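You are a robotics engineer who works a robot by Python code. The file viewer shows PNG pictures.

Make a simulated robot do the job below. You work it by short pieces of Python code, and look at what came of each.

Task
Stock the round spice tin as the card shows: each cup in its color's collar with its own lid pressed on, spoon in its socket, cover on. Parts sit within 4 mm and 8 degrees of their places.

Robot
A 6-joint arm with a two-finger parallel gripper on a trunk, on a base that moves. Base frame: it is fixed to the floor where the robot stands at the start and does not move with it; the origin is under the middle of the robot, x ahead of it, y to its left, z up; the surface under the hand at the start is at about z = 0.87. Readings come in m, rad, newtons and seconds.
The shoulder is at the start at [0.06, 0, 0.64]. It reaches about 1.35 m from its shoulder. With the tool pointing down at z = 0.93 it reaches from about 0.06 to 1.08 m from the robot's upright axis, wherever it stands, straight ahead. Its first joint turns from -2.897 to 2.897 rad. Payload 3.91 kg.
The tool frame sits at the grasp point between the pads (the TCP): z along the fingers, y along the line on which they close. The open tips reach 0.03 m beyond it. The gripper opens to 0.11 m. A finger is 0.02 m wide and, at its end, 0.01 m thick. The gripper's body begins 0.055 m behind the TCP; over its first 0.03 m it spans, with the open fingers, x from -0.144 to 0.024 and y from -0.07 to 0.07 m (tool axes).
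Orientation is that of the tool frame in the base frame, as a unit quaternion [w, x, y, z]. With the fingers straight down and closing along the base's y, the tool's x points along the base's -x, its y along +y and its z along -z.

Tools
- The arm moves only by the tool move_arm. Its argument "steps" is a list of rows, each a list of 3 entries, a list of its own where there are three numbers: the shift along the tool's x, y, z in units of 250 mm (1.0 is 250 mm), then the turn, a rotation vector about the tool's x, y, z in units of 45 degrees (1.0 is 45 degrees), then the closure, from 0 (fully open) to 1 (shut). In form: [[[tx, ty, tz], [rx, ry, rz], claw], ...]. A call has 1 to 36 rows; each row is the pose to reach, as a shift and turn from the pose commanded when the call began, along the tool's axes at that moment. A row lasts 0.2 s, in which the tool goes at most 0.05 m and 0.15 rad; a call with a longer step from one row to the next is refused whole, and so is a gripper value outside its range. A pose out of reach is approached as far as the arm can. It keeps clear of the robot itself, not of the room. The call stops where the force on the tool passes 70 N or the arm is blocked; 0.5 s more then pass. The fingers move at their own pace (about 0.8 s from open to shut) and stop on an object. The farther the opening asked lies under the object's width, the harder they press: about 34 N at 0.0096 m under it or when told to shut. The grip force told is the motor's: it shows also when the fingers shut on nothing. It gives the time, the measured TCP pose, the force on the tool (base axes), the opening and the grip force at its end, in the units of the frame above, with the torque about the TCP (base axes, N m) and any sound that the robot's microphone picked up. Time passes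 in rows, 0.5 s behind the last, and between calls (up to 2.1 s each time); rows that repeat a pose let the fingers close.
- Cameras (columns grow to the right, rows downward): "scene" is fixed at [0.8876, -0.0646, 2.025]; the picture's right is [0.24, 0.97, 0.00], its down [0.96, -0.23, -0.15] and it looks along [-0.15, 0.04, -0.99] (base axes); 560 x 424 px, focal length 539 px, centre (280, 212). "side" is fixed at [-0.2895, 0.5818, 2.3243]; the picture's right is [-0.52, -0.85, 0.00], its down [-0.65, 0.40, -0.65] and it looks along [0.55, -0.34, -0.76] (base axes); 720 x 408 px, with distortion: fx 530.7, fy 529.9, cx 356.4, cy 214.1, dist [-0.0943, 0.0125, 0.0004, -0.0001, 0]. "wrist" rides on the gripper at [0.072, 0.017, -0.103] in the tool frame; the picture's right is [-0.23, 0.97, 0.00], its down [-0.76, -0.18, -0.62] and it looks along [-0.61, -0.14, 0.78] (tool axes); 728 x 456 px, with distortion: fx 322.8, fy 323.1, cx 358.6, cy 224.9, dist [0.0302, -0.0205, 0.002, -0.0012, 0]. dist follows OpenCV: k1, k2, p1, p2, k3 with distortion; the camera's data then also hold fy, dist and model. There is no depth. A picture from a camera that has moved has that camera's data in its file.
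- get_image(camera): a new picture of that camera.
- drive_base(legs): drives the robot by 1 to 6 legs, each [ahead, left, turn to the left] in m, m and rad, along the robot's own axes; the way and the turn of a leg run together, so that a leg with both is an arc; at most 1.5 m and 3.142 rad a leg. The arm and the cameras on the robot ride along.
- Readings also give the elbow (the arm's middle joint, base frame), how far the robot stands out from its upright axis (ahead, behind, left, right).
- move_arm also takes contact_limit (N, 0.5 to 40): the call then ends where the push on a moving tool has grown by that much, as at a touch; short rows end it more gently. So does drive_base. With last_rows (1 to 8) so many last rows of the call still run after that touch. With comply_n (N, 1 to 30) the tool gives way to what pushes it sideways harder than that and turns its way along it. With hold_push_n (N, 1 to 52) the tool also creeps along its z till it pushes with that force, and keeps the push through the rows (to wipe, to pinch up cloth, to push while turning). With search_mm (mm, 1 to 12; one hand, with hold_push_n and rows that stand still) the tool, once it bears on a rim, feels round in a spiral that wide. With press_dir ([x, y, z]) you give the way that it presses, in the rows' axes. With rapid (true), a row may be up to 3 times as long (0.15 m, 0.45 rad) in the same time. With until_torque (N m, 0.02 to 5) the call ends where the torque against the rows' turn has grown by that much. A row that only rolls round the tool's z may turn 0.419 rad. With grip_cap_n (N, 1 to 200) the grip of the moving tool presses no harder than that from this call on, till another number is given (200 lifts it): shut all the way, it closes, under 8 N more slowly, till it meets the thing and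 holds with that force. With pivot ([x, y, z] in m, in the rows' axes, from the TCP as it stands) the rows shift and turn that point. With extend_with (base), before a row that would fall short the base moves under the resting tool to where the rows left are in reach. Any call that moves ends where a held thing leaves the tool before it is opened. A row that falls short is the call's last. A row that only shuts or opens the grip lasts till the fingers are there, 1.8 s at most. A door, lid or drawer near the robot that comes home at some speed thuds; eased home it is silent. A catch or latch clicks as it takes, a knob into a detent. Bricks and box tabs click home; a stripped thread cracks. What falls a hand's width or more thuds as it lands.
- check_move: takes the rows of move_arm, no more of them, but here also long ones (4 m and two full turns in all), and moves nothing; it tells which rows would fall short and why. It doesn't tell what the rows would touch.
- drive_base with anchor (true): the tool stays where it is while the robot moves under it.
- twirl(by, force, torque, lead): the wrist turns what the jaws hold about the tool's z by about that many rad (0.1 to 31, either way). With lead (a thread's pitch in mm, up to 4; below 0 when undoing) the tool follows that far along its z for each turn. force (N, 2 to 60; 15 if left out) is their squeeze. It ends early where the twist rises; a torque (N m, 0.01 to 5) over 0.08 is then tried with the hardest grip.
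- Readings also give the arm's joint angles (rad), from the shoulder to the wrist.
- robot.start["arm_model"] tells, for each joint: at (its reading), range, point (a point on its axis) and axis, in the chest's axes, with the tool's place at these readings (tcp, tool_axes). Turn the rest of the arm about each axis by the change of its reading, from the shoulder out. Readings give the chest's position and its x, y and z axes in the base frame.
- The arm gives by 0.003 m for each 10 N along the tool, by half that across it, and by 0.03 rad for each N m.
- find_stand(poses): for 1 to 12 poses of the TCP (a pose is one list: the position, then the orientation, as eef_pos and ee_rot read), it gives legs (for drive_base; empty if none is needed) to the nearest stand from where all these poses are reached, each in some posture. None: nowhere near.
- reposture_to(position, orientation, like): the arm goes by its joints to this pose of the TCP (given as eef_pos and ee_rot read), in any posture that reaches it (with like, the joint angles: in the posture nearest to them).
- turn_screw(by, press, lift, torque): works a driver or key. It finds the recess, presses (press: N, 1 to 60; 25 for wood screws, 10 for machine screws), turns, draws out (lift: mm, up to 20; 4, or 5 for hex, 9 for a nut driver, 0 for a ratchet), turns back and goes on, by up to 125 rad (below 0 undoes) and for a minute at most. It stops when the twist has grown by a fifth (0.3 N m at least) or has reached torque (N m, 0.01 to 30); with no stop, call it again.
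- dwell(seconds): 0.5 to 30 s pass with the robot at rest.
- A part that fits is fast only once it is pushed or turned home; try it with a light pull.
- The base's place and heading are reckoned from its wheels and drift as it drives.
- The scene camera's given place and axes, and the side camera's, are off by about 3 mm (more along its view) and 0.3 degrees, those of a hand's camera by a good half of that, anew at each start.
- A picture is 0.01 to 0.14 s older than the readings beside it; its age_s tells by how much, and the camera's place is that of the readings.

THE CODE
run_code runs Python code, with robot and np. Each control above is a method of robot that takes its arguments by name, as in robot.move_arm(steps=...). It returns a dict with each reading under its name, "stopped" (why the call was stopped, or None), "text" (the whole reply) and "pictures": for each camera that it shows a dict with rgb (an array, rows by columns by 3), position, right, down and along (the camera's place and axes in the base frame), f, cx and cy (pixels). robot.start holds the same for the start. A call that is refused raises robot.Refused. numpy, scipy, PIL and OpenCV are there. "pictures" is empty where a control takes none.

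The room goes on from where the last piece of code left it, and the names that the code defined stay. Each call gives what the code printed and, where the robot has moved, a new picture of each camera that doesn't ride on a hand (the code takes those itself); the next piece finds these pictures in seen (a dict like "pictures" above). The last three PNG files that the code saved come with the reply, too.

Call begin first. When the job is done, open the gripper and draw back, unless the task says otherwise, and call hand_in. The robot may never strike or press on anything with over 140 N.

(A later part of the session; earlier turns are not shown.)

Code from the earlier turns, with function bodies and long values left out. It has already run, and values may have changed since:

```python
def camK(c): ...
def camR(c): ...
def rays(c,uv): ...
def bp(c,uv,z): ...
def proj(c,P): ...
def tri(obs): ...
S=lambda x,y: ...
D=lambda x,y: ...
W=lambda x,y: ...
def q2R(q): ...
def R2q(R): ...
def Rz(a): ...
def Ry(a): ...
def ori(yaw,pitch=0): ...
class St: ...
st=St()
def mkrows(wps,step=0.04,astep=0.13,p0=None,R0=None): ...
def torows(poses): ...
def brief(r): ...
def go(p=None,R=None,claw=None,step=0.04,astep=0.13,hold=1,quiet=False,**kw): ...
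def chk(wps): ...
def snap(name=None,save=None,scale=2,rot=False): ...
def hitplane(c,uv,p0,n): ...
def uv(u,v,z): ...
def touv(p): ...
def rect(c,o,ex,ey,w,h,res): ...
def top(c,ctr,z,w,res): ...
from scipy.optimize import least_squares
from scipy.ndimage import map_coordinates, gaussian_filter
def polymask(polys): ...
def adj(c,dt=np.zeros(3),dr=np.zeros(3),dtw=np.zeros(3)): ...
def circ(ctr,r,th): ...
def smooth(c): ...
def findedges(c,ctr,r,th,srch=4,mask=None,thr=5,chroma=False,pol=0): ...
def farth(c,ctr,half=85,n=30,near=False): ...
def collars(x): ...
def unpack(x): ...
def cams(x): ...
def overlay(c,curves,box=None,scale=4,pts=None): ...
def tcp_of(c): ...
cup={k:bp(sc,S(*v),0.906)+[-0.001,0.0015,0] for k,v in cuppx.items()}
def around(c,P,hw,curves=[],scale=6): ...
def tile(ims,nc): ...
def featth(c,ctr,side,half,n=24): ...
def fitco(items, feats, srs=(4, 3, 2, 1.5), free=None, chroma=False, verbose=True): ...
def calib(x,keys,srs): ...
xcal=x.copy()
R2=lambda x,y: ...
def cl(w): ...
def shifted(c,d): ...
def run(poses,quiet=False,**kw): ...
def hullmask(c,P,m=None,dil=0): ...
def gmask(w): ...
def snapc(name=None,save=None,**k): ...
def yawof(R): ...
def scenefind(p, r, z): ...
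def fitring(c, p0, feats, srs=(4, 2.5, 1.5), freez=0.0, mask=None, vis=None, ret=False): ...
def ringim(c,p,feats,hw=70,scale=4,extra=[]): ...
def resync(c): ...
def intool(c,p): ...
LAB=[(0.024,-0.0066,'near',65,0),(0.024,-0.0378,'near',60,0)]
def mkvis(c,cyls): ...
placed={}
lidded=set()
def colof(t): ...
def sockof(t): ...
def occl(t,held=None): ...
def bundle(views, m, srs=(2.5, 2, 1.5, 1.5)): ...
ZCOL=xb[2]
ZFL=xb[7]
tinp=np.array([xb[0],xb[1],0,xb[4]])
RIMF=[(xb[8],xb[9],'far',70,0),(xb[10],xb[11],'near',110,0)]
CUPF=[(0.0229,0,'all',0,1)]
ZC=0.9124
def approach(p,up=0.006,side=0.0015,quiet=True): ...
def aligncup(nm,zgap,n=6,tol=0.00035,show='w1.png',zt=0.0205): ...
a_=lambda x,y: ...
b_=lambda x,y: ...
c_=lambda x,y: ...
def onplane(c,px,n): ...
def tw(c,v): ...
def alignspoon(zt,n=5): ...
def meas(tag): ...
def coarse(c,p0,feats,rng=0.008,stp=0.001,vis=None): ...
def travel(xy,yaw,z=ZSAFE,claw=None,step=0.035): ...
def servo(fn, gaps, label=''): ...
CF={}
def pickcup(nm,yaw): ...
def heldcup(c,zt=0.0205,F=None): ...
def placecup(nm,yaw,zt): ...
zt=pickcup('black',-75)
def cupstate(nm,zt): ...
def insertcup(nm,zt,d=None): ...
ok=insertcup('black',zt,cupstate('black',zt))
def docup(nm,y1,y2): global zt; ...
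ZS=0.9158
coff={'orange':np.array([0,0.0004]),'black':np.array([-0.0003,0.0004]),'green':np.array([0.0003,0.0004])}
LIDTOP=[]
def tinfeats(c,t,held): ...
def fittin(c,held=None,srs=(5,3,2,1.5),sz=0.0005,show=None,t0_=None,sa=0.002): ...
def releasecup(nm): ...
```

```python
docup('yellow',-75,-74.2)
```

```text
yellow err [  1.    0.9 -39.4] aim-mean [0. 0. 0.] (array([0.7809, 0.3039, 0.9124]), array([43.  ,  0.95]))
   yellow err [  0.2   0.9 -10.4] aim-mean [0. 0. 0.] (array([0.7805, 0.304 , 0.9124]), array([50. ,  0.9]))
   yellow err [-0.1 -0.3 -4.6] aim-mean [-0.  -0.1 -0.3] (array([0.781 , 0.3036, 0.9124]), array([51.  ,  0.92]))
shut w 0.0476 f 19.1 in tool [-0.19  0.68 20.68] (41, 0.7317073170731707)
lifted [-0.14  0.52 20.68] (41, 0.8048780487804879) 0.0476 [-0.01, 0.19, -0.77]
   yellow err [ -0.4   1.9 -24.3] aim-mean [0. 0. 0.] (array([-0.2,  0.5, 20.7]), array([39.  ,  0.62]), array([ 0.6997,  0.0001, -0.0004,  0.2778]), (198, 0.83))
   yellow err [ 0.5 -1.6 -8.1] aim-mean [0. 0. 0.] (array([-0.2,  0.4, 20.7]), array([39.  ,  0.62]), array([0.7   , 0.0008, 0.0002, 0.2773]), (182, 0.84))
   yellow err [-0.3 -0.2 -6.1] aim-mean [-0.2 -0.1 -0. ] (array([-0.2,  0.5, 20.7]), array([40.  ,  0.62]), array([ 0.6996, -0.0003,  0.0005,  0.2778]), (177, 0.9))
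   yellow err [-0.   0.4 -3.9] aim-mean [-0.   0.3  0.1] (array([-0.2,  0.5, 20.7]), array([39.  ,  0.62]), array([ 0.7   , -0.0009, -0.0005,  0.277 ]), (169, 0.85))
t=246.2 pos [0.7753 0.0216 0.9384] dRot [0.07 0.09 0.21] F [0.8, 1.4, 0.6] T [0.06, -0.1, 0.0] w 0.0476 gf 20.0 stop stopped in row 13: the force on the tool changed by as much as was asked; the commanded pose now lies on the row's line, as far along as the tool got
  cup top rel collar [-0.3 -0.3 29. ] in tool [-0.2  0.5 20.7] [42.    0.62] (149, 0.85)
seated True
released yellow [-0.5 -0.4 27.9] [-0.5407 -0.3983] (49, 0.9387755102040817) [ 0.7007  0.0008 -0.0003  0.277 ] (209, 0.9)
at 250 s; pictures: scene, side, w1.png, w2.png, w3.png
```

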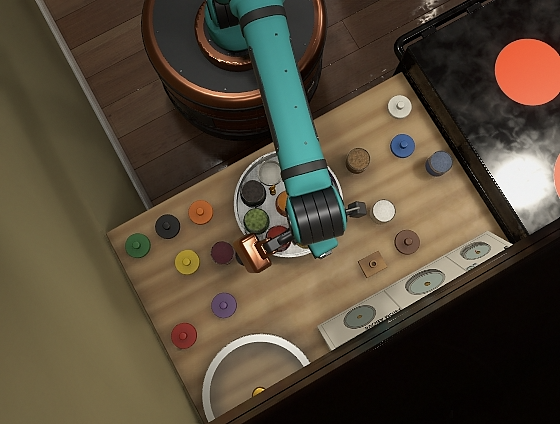

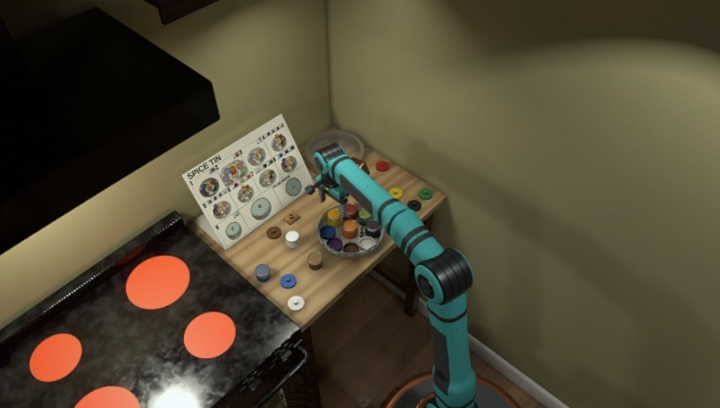

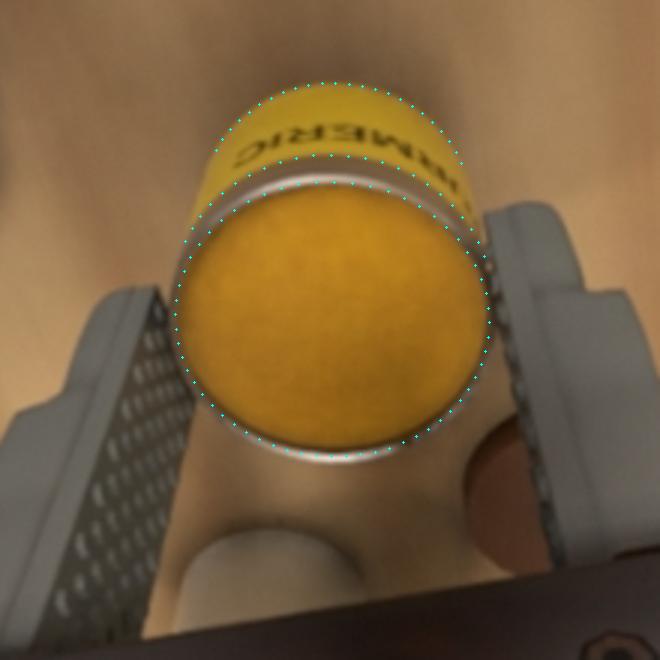

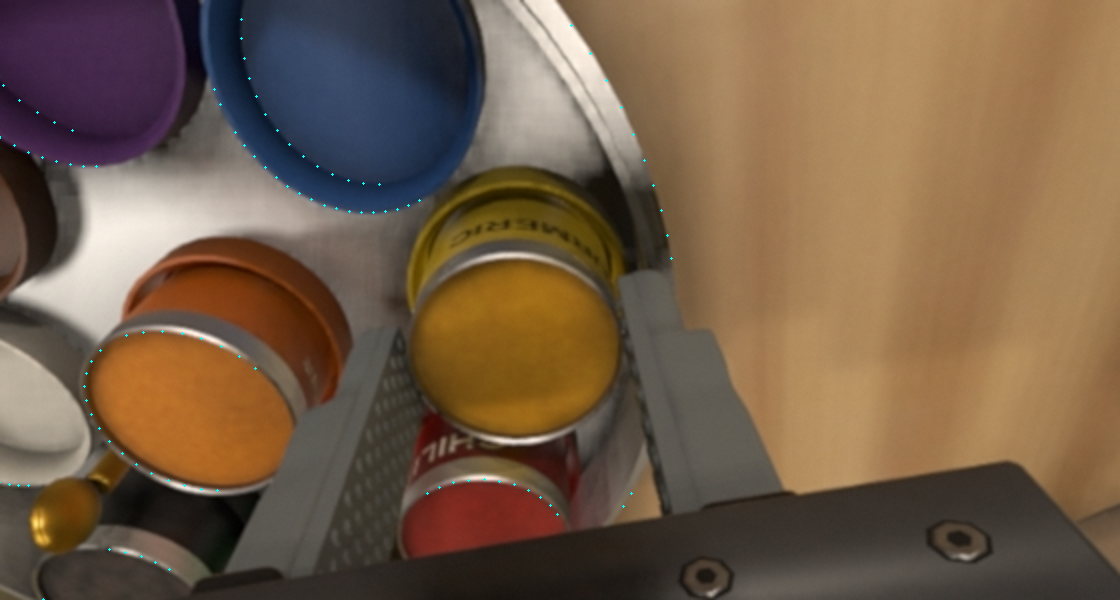

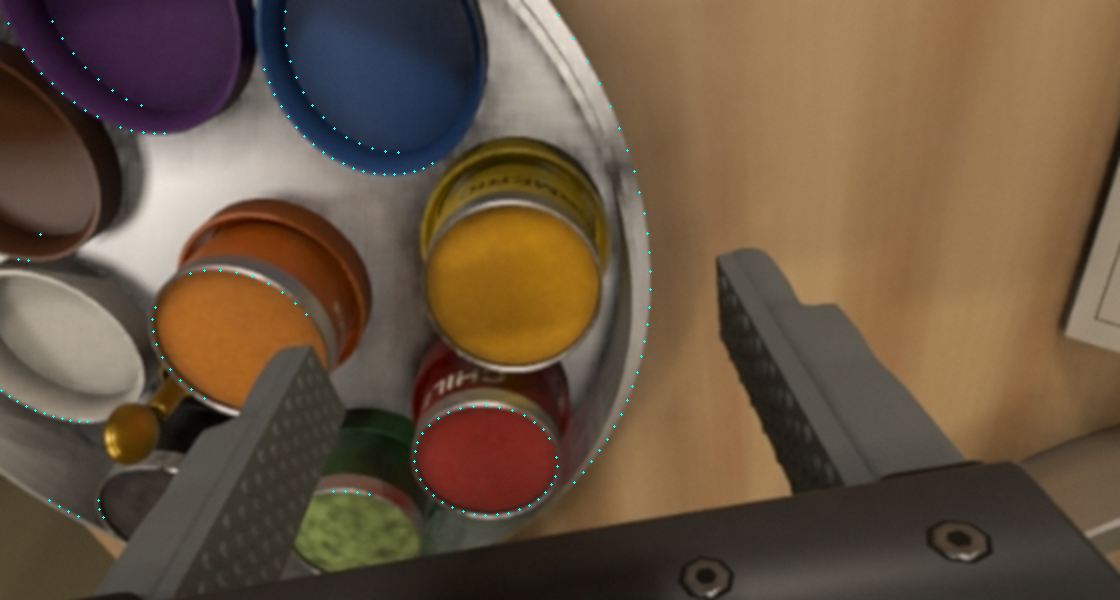

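```python
docup('blue',-75,-29.2)
```

```text
blue err [ -1.    4.5 -38.5] aim-mean [0. 0. 0.] (array([0.694 , 0.3358, 0.9124]), array([54.  ,  0.85]))
   blue err [  1.4  -1.3 -12.9] aim-mean [0. 0. 0.] (array([0.6936, 0.3363, 0.9124]), array([53.  ,  0.81]))
   blue err [ 1.3 -0.4 -5. ] aim-mean [ 0.7 -0.2 -0.5] (array([0.6942, 0.3367, 0.9124]), array([49.  ,  0.86]))
shut w 0.0476 f 20.0 in tool [-0.68  0.41 21.22] (35, 0.9428571428571428)
lifted [-0.67  0.43 21.22] (35, 0.9714285714285714) 0.0476 [-0.36, -0.24, -0.85]
   blue err [  2.    2.6 -28.3] aim-mean [0. 0. 0.] (array([-0.8,  0.4, 21.2]), array([32.  ,  0.84]), array([ 0.7003, -0.0004,  0.0001,  0.2766]), (212, 0.86))
   blue err [ 0.3 -1.1 -6.3] aim-mean [0. 0. 0.] (array([-0.8,  0.4, 21.2]), array([35.  ,  0.74]), array([ 0.7004,  0.0001, -0.0003,  0.2743]), (173, 0.82))
   blue err [-0.5 -0.4 -5.4] aim-mean [-0.2 -0.2  0.3] (array([-0.8,  0.5, 21.2]), array([36.  ,  0.75]), array([ 0.6993,  0.0004, -0.0001,  0.2729]), (164, 0.88))
   blue err [-0.6  0.6 -3.8] aim-mean [-0.4  0.4  0.1] (array([-0.8,  0.4, 21.2]), array([36.  ,  0.81]), array([ 0.7003, -0.0002,  0.0002,  0.275 ]), (162, 0.86))
t=270.3 pos [0.7382 0.0685 0.946 ] dRot [-0.03 -0.11 -0.12] F [1.0, 1.8, 0.0] T [0.04, -0.04, 0.01] w 0.0476 gf 19.8 stop stopped in row 8: the force on the tool changed by as much as was asked; the commanded pose now lies on the row's line, as far along as the tool got
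  cup top rel collar [-1.  -0.7 36.9] in tool [-0.9  0.4 21.2] [38.    0.87] (159, 0.81)
t=272.1 pos [0.7395 0.0699 0.9451] dRot [ 0.06  0.22 -0.23] F [-0.7, -0.2, -1.0] T [-0.01, 0.01, 0.0] w 0.0476 gf 20.2 stop stopped in row 4: the force on the tool changed by as much as was asked; the commanded pose now lies on the row's line, as far along as the tool got
  cup top rel collar [ 1.3 -0.3 36.2] in tool [-1.2  0.2 21.2] [36.    0.86] (157, 0.87)
t=274.5 pos [0.7386 0.0692 0.9381] dRot [ 0.06  0.22 -0.23] F [-0.7, -0.1, 0.0] T [0.02, -0.02, 0.05] w 0.0476 gf 20.4 stop stopped in row 7: the force on the tool changed by as much as was asked; the commanded pose now lies on the row's line, as far along as the tool got
  cup top rel collar [ 0.5 -0.  29.2] in tool [-1.1  0.4 21.2] [41.    0.71] (144, 0.87)
seated True
released blue [-0.2  0.4 27.5] [-0.3494  0.5733] (53, 0.8679245283018868) [ 0.699  -0.      0.      0.2766] (208, 0.79)
at 278 s; pictures: scene, side, w1.png, w2.png, w3.png
```

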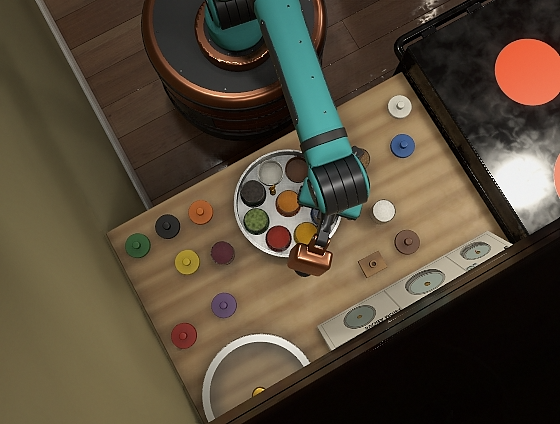

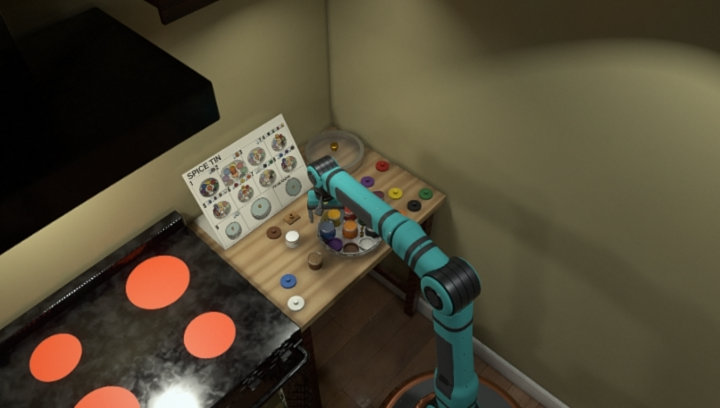

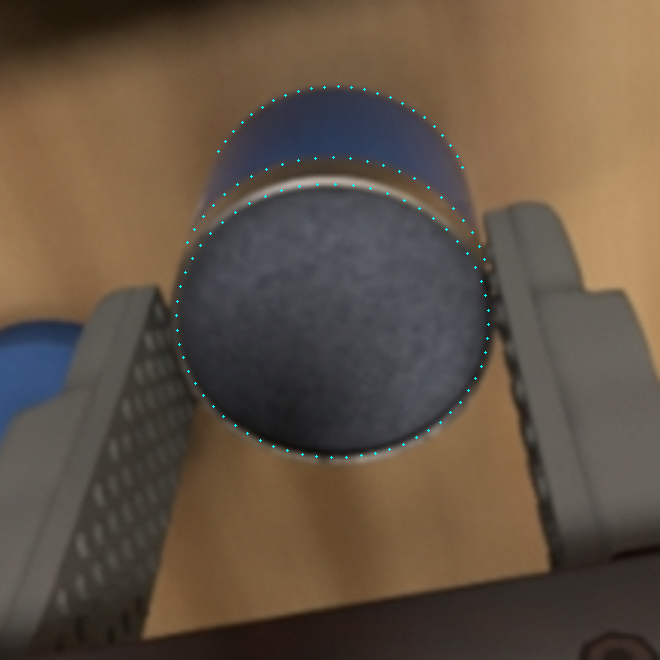

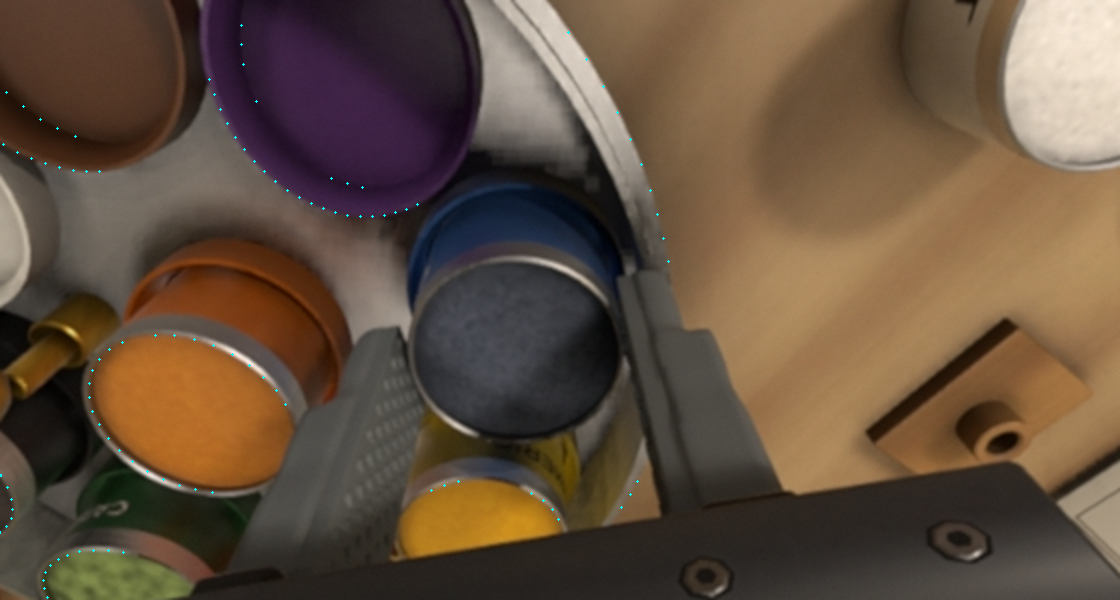

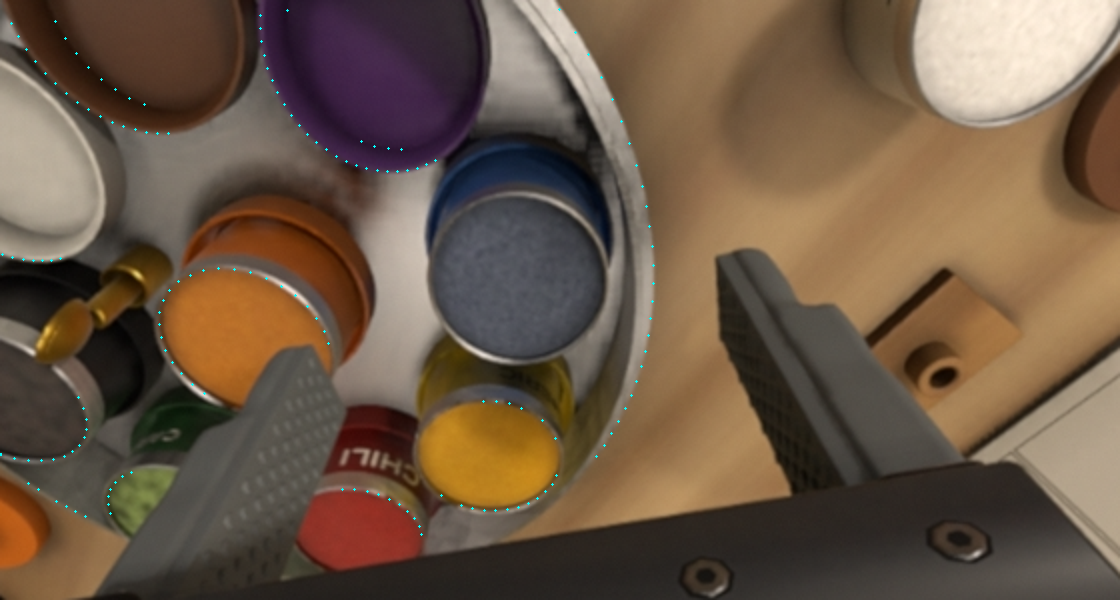

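```python
docup('purple',15,15.8)
```

```text
purple err [ -1.8   1.1 -38.7] aim-mean [0. 0. 0.] (array([ 0.7716, -0.1579,  0.9124]), array([60. ,  0.9]))
   purple err [ -0.3   0.3 -11.7] aim-mean [0. 0. 0.] (array([ 0.7721, -0.1589,  0.9124]), array([60.  ,  0.87]))
   purple err [ 0.4  0.8 -4.4] aim-mean [ 0.2  0.4 -0.2] (array([ 0.7712, -0.1585,  0.9124]), array([60.  ,  0.82]))
shut w 0.047 f 18.2 in tool [-0.17  0.55 20.48] (42, 0.8571428571428571)
lifted [-0.22  0.63 20.48] (42, 0.8571428571428571) 0.047 [0.17, 0.18, -0.73]
   purple err [  0.6   0.2 -25.1] aim-mean [0. 0. 0.] (array([-0.2,  0.5, 20.5]), array([40.  ,  0.68]), array([ 0.701 , -0.0003,  0.001 ,  0.2748]), (188, 0.81))
   purple err [-0.4 -0.4 -8.4] aim-mean [0. 0. 0.] (array([-0.2,  0.4, 20.5]), array([40.  ,  0.65]), array([0.7005, 0.001 , 0.0001, 0.2762]), (158, 0.77))
   purple err [ 0.3  0.7 -6.5] aim-mean [ 0.2  0.4 -0.2] (array([-0.2,  0.4, 20.5]), array([40.  ,  0.65]), array([ 0.7   , -0.0002, -0.0005,  0.2749]), (154, 0.79))
   purple err [ 0.5 -0.2 -2.8] aim-mean [ 0.3 -0.2  0.8] (array([-0.2,  0.4, 20.5]), array([40.  ,  0.72]), array([0.7011, 0.0004, 0.0002, 0.2757]), (152, 0.78))
t=297.3 pos [0.6816 0.0765 0.947 ] dRot [-0.15  0.21  0.18] F [-1.1, 0.2, -0.8] T [-0.03, 0.04, -0.02] w 0.047 gf 18.3 stop stopped in row 5: the force on the tool changed by as much as was asked; the commanded pose now lies on the row's line, as far along as the tool got
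  cup top rel collar [ 1.2 -0.2 39.5] in tool [-0.2  0.4 20.5] [40.    0.62] (160, 0.76)
t=299.7 pos [0.6785 0.0744 0.9456] dRot [0.18 0.37 0.18] F [-0.8, 1.9, -1.9] T [0.18, 0.03, 0.0] w 0.0469 gf 18.8 stop stopped in row 7: the force on the tool changed by as much as was asked; the commanded pose now lies on the row's line, as far along as the tool got
  cup top rel collar [ 0.2 -0.1 35.9] in tool [-0.5  0.4 20.5] [27.    0.85] (138, 0.74)
t=301.4 pos [0.6793 0.076  0.9454] dRot [0.18 0.37 0.18] F [-1.6, 2.2, -0.9] T [0.14, 0.1, 0.0] w 0.0469 gf 18.7 stop stopped in row 3: the force on the tool changed by as much as was asked; the commanded pose now lies on the row's line, as far along as the tool got
  cup top rel collar [ 0.9 -0.1 36.4] in tool [-0.6  0.3 20.5] [24.    0.92] (140, 0.78)
t=304.3 pos [0.6777 0.0761 0.9392] dRot [-0.15  0.21  0.07] F [-1.3, -0.1, 2.0] T [-0.01, 0.05, 0.03] w 0.0469 gf 18.2 stop stopped in row 9: the force on the tool changed by as much as was asked; the commanded pose now lies on the row's line, as far along as the tool got
  cup top rel collar [-0.3  0.5 29.1] in tool [-0.3  0.6 20.5] [40.    0.62] (140, 0.7)
seated True
released purple [-0.   0.2 27.2] [-0.3214  0.3438] (56, 0.8035714285714286) [0.7007 0.0003 0.0005 0.2755] (204, 0.79)
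at 308 s; pictures: scene, side, w1.png, w2.png, w3.png
```

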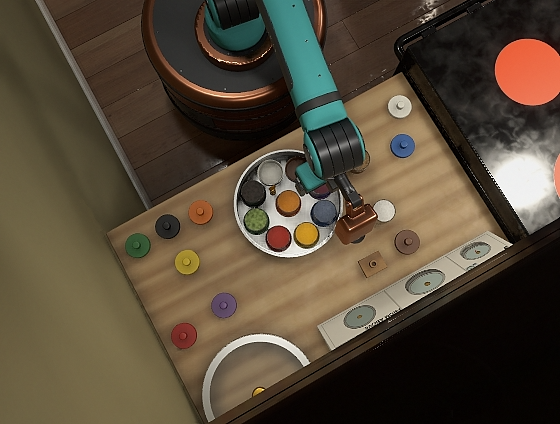

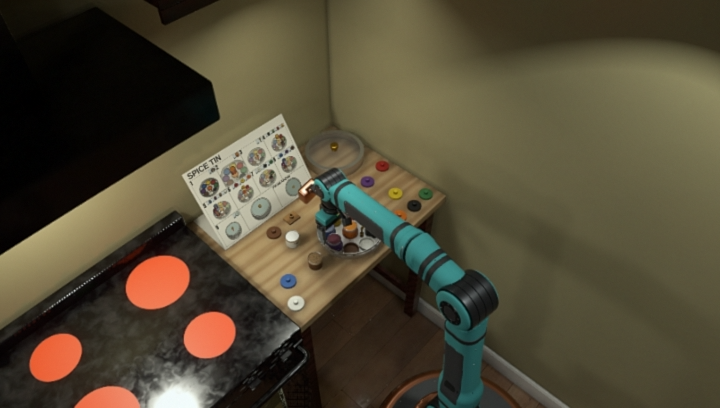

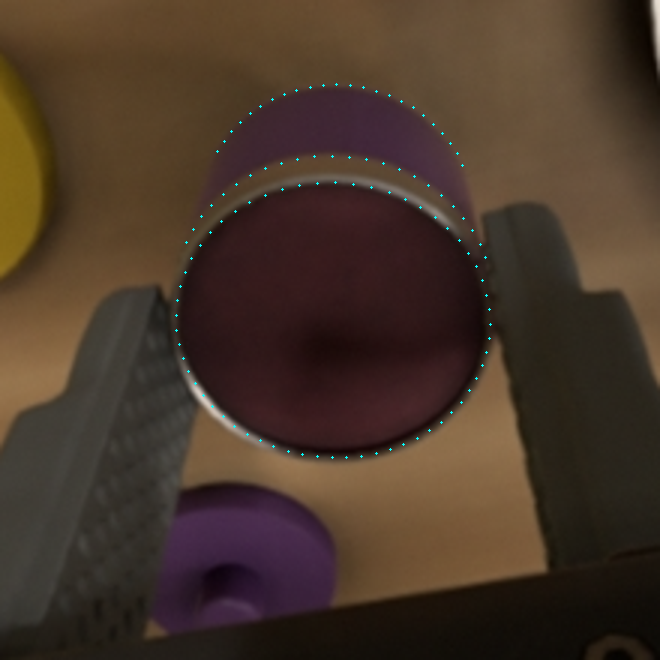

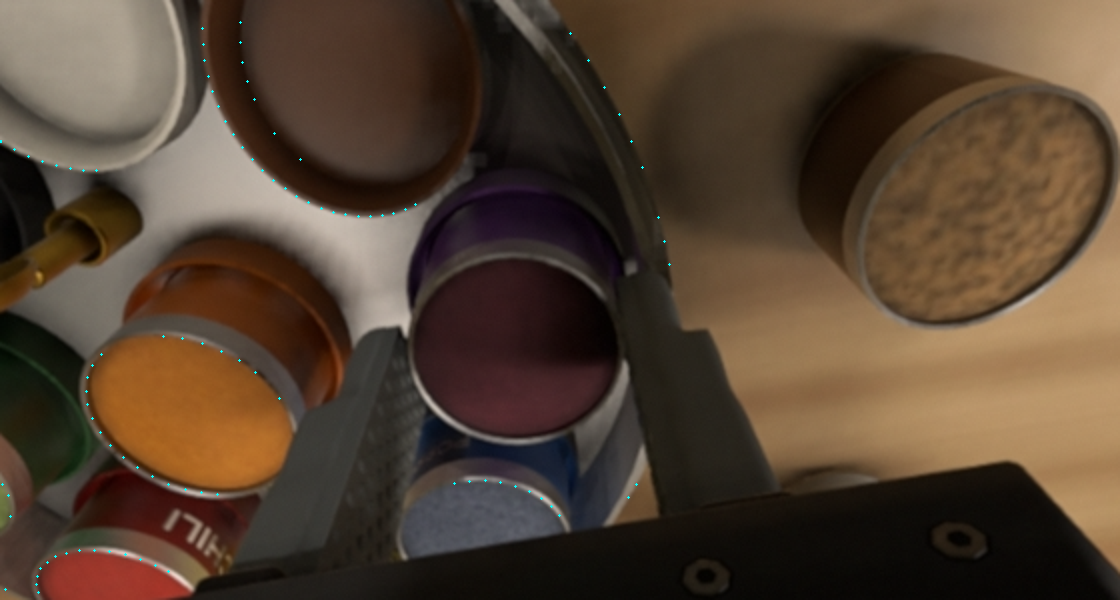

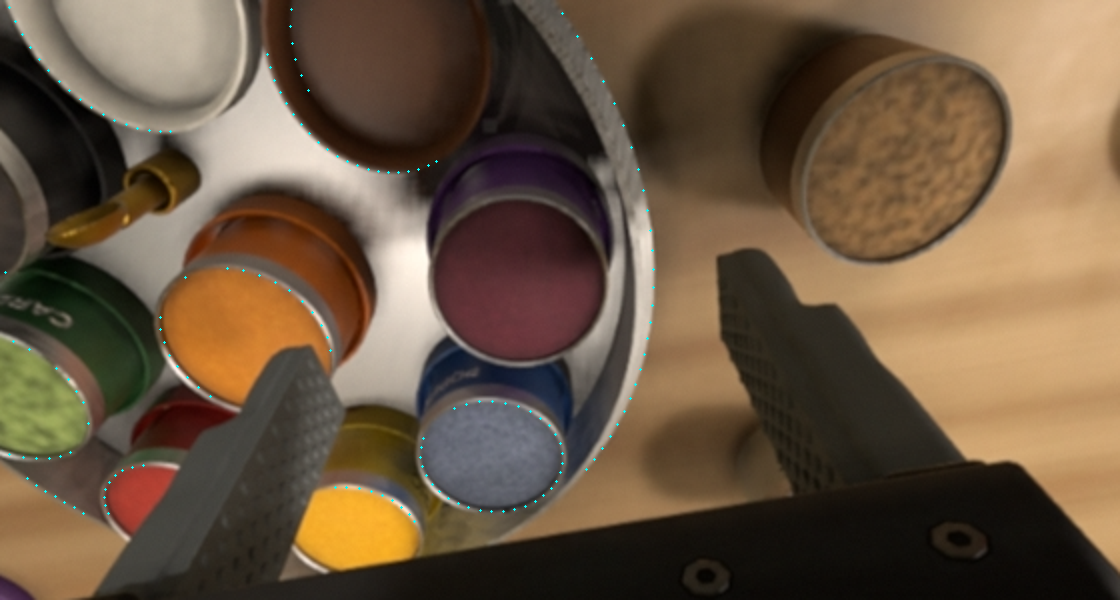

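```python
def insertcup(nm,zt,d=None):
    for k in range(6):
        if d is not None:
            f=np.array(st.last['force'][:2]); f=f*(np.linalg.norm(f)>1.5)
            go(st.p+np.r_[-0.55*d[:2]+0.0002*f,0.0005 if d[2]<0.038 else 0.002],hold=1,quiet=True)
        r=go(st.p-[0,0,(0.021 if d is None else d[2]-0.022)],step=0.0015,hold=0,contact_limit=3.5,quiet=True)
        d=cupstate(nm,zt)
        if d[2]<0.0302: return True
    return False
docup('brown',60,60.8)
```

```text
brown err [  1.6  -1.1 -38. ] aim-mean [0. 0. 0.] (array([0.646 , 0.1681, 0.9124]), array([57.  ,  0.93]))
   brown err [ -1.3   1.3 -11.8] aim-mean [0. 0. 0.] (array([0.646 , 0.1679, 0.9124]), array([57.  ,  0.79]))
   brown err [-0.9  0.6 -4.1] aim-mean [-0.5  0.3 -0.1] (array([0.6456, 0.1678, 0.9124]), array([55.  ,  0.69]))
shut w 0.0475 f 19.7 in tool [-0.96  0.47 19.56] (39, 0.8461538461538461)
lifted [-0.92  0.5  19.56] (41, 0.8292682926829268) 0.0475 [-0.05, -0.29, -0.51]
   brown err [ -0.9   0.  -26.5] aim-mean [0. 0. 0.] (array([-0.4,  0.7, 19.6]), array([38.,  1.]), array([0.7009, 0.0009, 0.0004, 0.2725]), (181, 0.81))
   brown err [ 0.1  0.1 -7.5] aim-mean [0. 0. 0.] (array([-0.4,  0.7, 19.6]), array([38.  ,  0.97]), array([ 0.7005, -0.0004,  0.0005,  0.2739]), (153, 0.82))
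   brown err [ 1.1 -1.1 -6.9] aim-mean [ 0.6 -0.6 -0.5] (array([-0.4,  0.7, 19.6]), array([39.  ,  0.97]), array([ 0.701 , -0.0003,  0.    ,  0.2735]), (157, 0.73))
   brown err [ 0.2 -0.5 -4.5] aim-mean [ 0.2 -0.3 -0.3] (array([-0.4,  0.7, 19.6]), array([39.,  1.]), array([ 0.7001, -0.0006,  0.0003,  0.2726]), (154, 0.73))
t=327.2 pos [0.6319 0.0371 0.9377] dRot [ 0.21 -0.14  0.28] F [0.6, 1.7, 1.0] T [0.09, 0.01, -0.04] w 0.0473 gf 19.7 stop stopped in row 13: the force on the tool changed by as much as was asked; the commanded pose now lies on the row's line, as far along as the tool got
  cup top rel collar [-0.5 -0.1 28.3] in tool [-0.5  0.8 19.6] [42.   0.9] (124, 0.77)
seated True
released brown [-0.3 -0.1 27.9] [-0.3495 -0.1221] (49, 0.9183673469387755) [ 0.7004  0.0006 -0.0005  0.2742] (185, 0.78)
at 331 s; pictures: scene, side, w1.png, w2.png, w3.png
```

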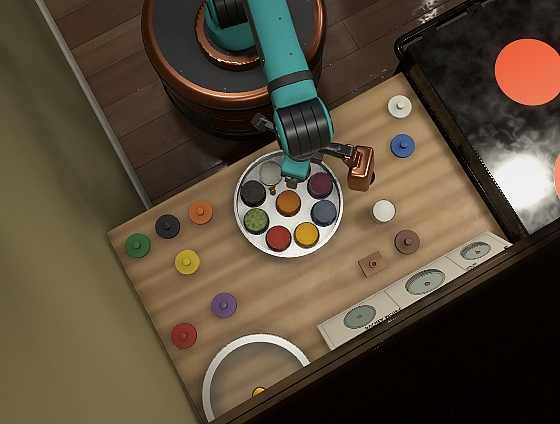

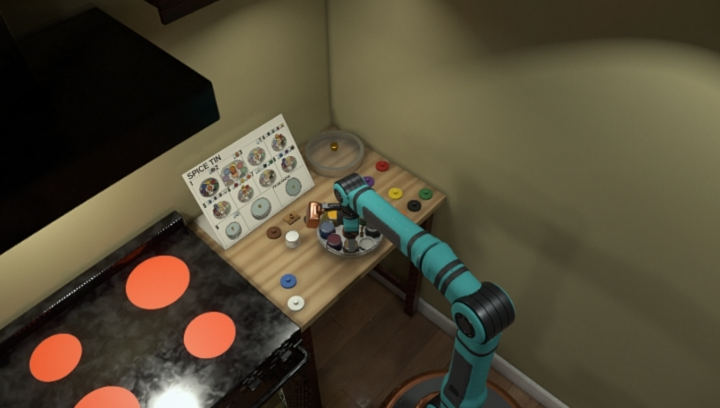

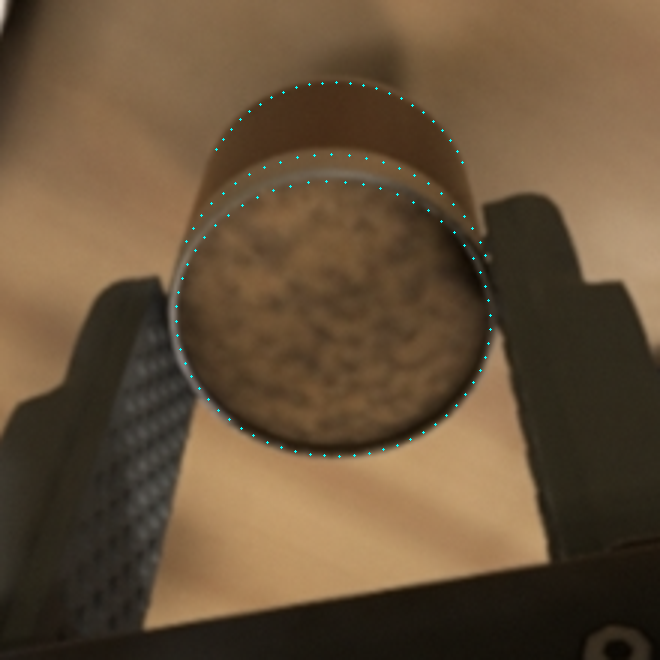

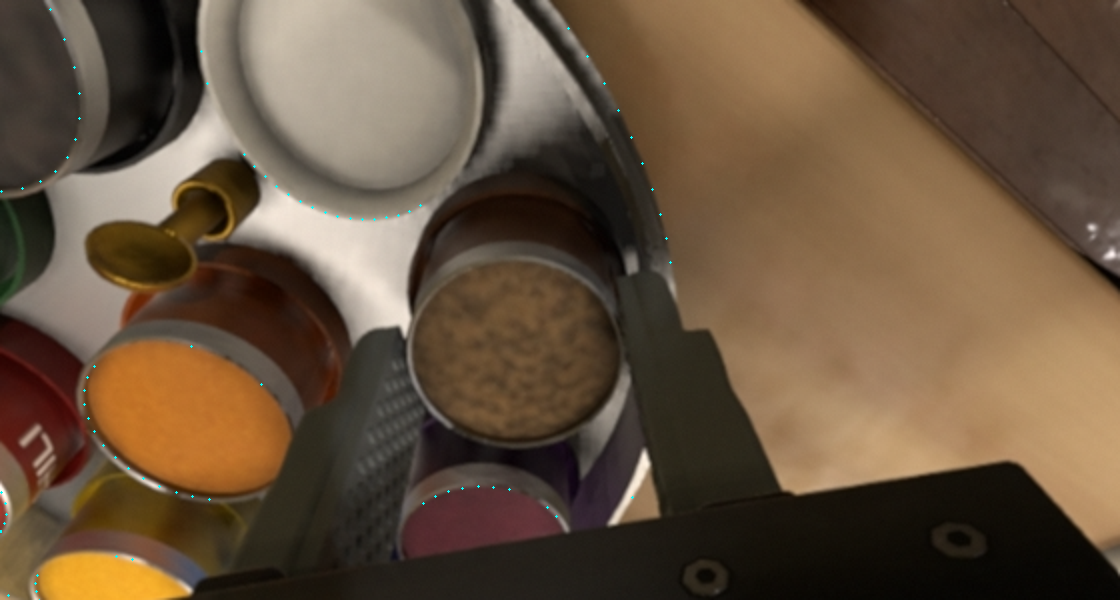

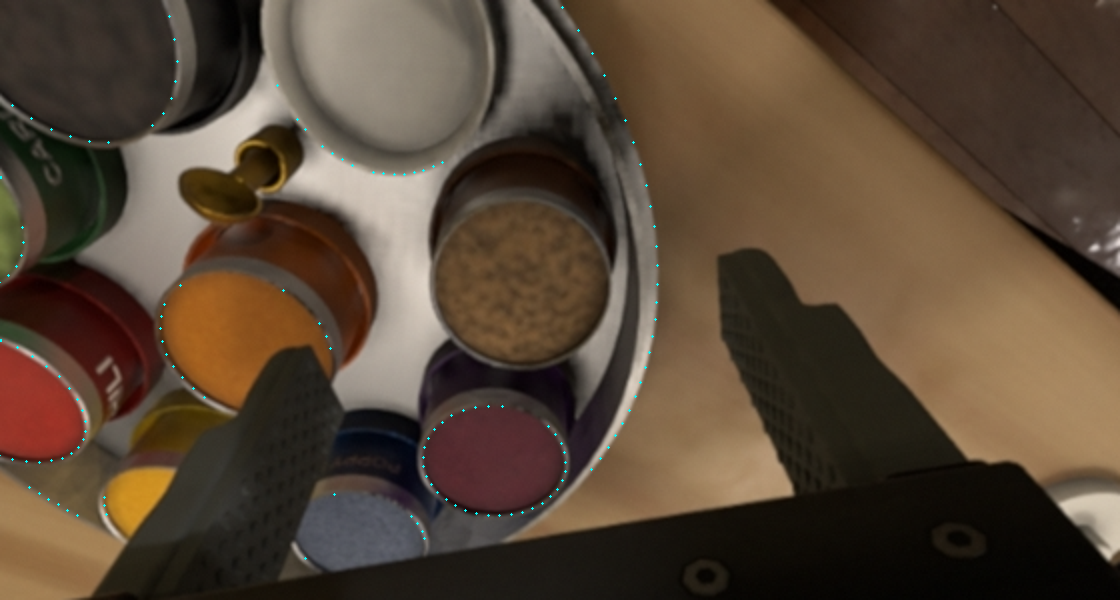

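```python
travel(cup['white'],-54,claw=cl(0.07)); go(np.r_[st.p[:2],0.965],step=0.025,hold=2,quiet=True)
c=snapc('cw0')
def radprof(c,p,z,ths,rs):
    im=c['rgb'].astype(float); out=[]
    for r_ in rs:
        X=proj(c,circ(np.r_[p[:2],z],r_,ths)).reshape(-1,2); out.append(map_coordinates(im.mean(-1),[X[:,1],X[:,0]],order=1))
    return np.array(out)
WF=[(0.0222,0,'near',80,-1),(0.0240,0,'far',80,-1)]
p,q=fitring(c,coarse(c,np.r_[cup['white'][:2],ZC],[(0.0225,0,'all',0,-1)]),[(0.0225,0,'all',0,-1)],srs=(2.5,1.5)); print(p,q)
ringim(c,p,CUPF+LAB,80,7).save('w1.png')
d=p[:2]-c['position'][:2]; a=np.arctan2(d[1],d[0]); rs=np.arange(0.020,0.0265,0.0005)
print(rs*1000); print(np.round(radprof(c,p,ZC,a+np.radians(np.arange(0,360,45.)),rs).T))
```

```text
[0.7665 0.1917 0.9124] (54, 0.9074074074074074)
[20.  20.5 21.  21.5 22.  22.5 23.  23.5 24.  24.5 25.  25.5 26. ]
[[159. 157. 152. 147. 140. 129. 112. 114. 152. 190. 204. 162. 115.]
 [149. 144. 140. 136. 128. 114.  94.  81.  79.  77.  72.  73.  74.]
 [140. 132. 125. 117. 102.  87.  87.  93.  93.  89.  87.  87.  88.]
 [127. 116. 110. 110. 118. 116.  95.  94. 120. 143. 143. 132. 111.]
 [126. 113. 118. 152. 166. 127.  87.  82.  84. 118. 154. 158. 155.]
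 [145. 142. 142. 130. 104.  85.  87.  94. 107. 116. 108.  97.  98.]
 [163. 158. 155. 152. 145. 127. 106.  92.  96. 110. 115. 116. 118.]
 [164. 161. 157. 152. 144. 129. 109.  98. 102. 106.  99.  91.  88.]]
at 337 s; pictures: scene, side, w1.png
```

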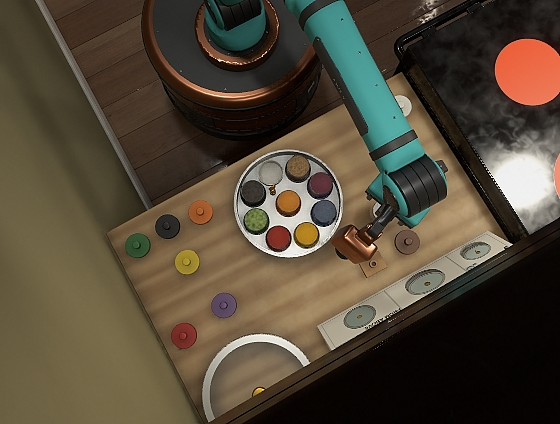

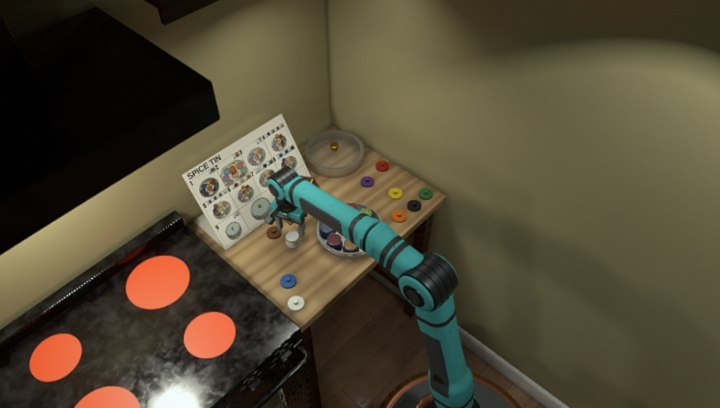

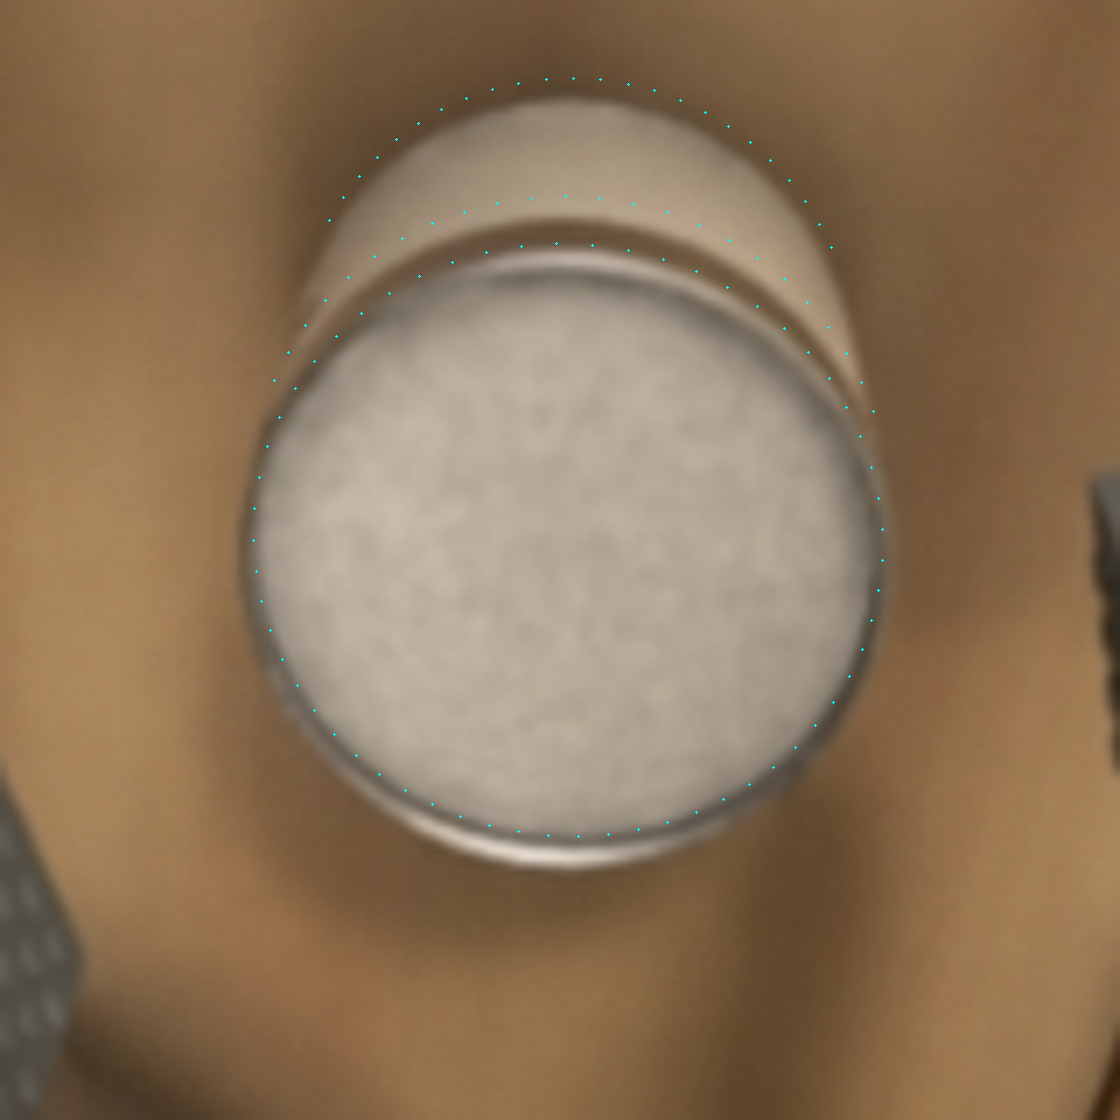

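```python
WF=[(0.0229,0,'near',30,1),(0.0229,0,'far',30,1),(0.0222,-0.002,'far',100,-1),(0.024,-0.0068,'near',60,1)]
p,q=fitring(c,coarse(c,np.r_[cup['white'][:2],ZC],WF,stp=0.0005,rng=0.005),WF,srs=(2,1.5)); print(p,q)
ringim(c,p,WF+LAB[1:],80,7).save('w1.png')
CF['white']=WF; cup['white']=p
```

```text
[0.767  0.1903 0.9124] (112, 0.8928571428571429)
at 337 s; pictures: w1.png
```

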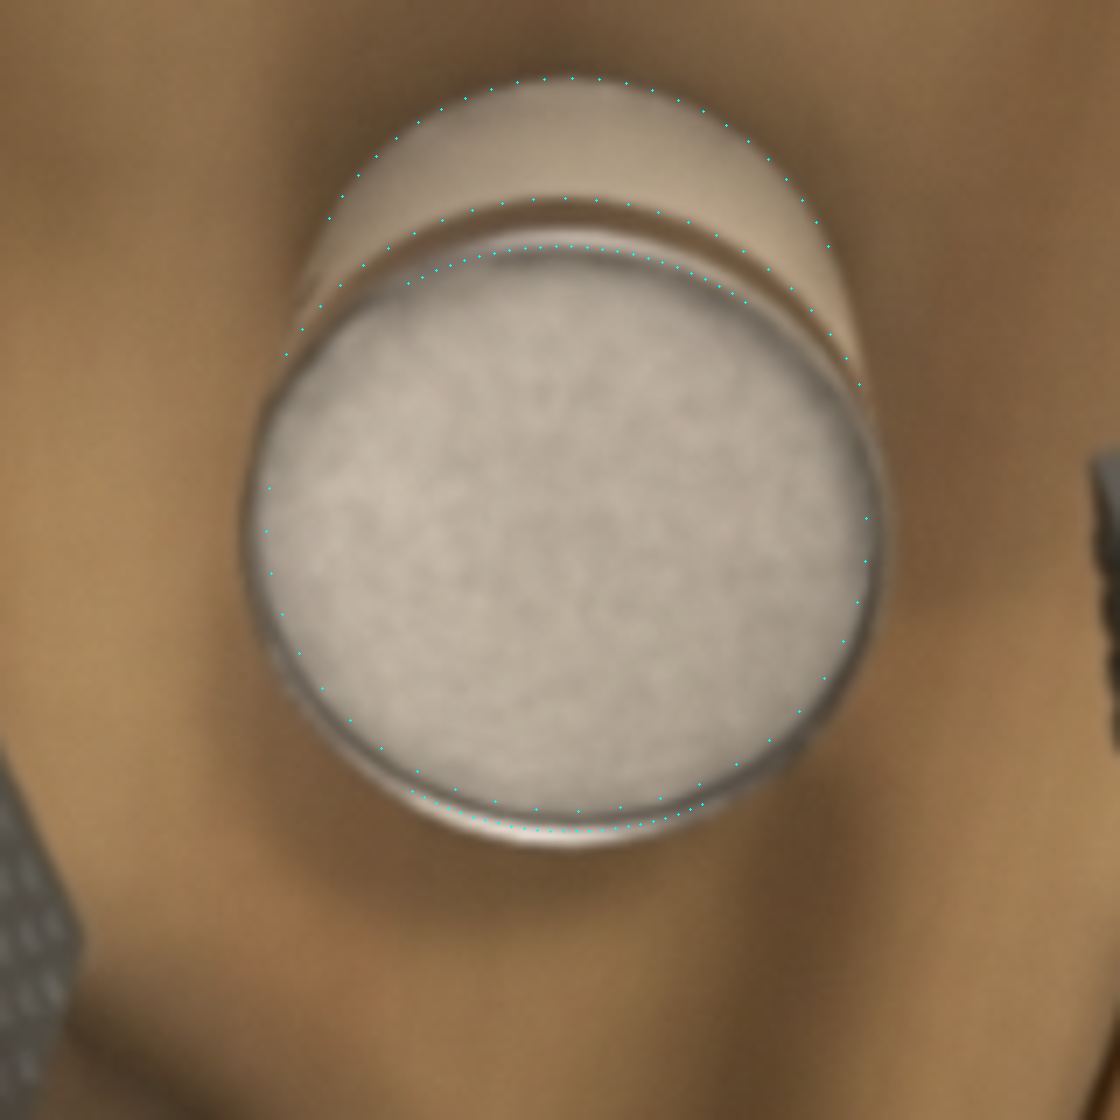

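```python
def heldcup(c,zt=0.0205,F=None):
    F=F or CUPF
    return fitring(c,coarse(c,tw(c,[0,0.0005,zt]),F,rng=0.002,stp=0.0005),F,srs=(2,1.5))
docup('white',-54,-54)
```

```text
white err [  0.3   0.7 -38.6] aim-mean [0. 0. 0.] (array([0.7663, 0.1899, 0.9124]), array([111.  ,   0.94]))
   white err [ -0.8  -1.2 -12.5] aim-mean [0. 0. 0.] (array([0.7666, 0.1902, 0.9124]), array([116.  ,   0.88]))
   white err [-0.1 -0.5 -4.6] aim-mean [-0.1 -0.3 -0.3] (array([0.7672, 0.1896, 0.9124]), array([113.  ,   0.82]))
shut w 0.0472 f 19.9 in tool [-0.5   0.46 20.78] (104, 0.9903846153846154)
lifted [-0.5   0.47 20.78] (103, 0.9805825242718447) 0.0472 [-0.08, 0.08, -0.37]
   white err [  0.7  -0.4 -26.3] aim-mean [0. 0. 0.] (array([-0.5,  0.5, 20.8]), array([91.  ,  0.91]), array([ 0.7001,  0.0005, -0.0002,  0.2737]), (158, 0.82))
   white err [ 0.4 -0.6 -7.7] aim-mean [0. 0. 0.] (array([-0.6,  0.5, 20.8]), array([91.  ,  0.93]), array([0.7007, 0.0003, 0.0003, 0.2734]), (125, 0.87))
   white err [-0.1  0.4 -5.3] aim-mean [-0.1  0.2  0.3] (array([-0.5,  0.5, 20.8]), array([93. ,  0.9]), array([0.7004, 0.0005, 0.0006, 0.274 ]), (122, 0.81))
   white err [-1.3  0.6 -2.6] aim-mean [-0.9  0.4  0.9] (array([-0.6,  0.6, 20.8]), array([93.  ,  0.97]), array([ 0.7007,  0.0007, -0.0003,  0.2747]), (116, 0.84))
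t=354.4 pos [ 0.6249 -0.0209  0.9378] dRot [-0.26  0.   -0.  ] F [-0.7, -0.3, 0.7] T [-0.02, -0.04, -0.03] w 0.0472 gf 19.6 stop stopped in row 14: the force on the tool changed by as much as was asked; the commanded pose now lies on the row's line, as far along as the tool got
  cup top rel collar [-0.1 -0.2 29. ] in tool [-0.7  0.7 20.8] [84.    0.92] (101, 0.87)
seated True
released white [ 0.5 -0.6 27.6] [ 0.4787 -0.504 ] (95, 0.8842105263157894) [ 0.701   0.0008 -0.0006  0.2745] (163, 0.84)
at 358 s; pictures: scene, side, w1.png, w2.png, w3.png
```

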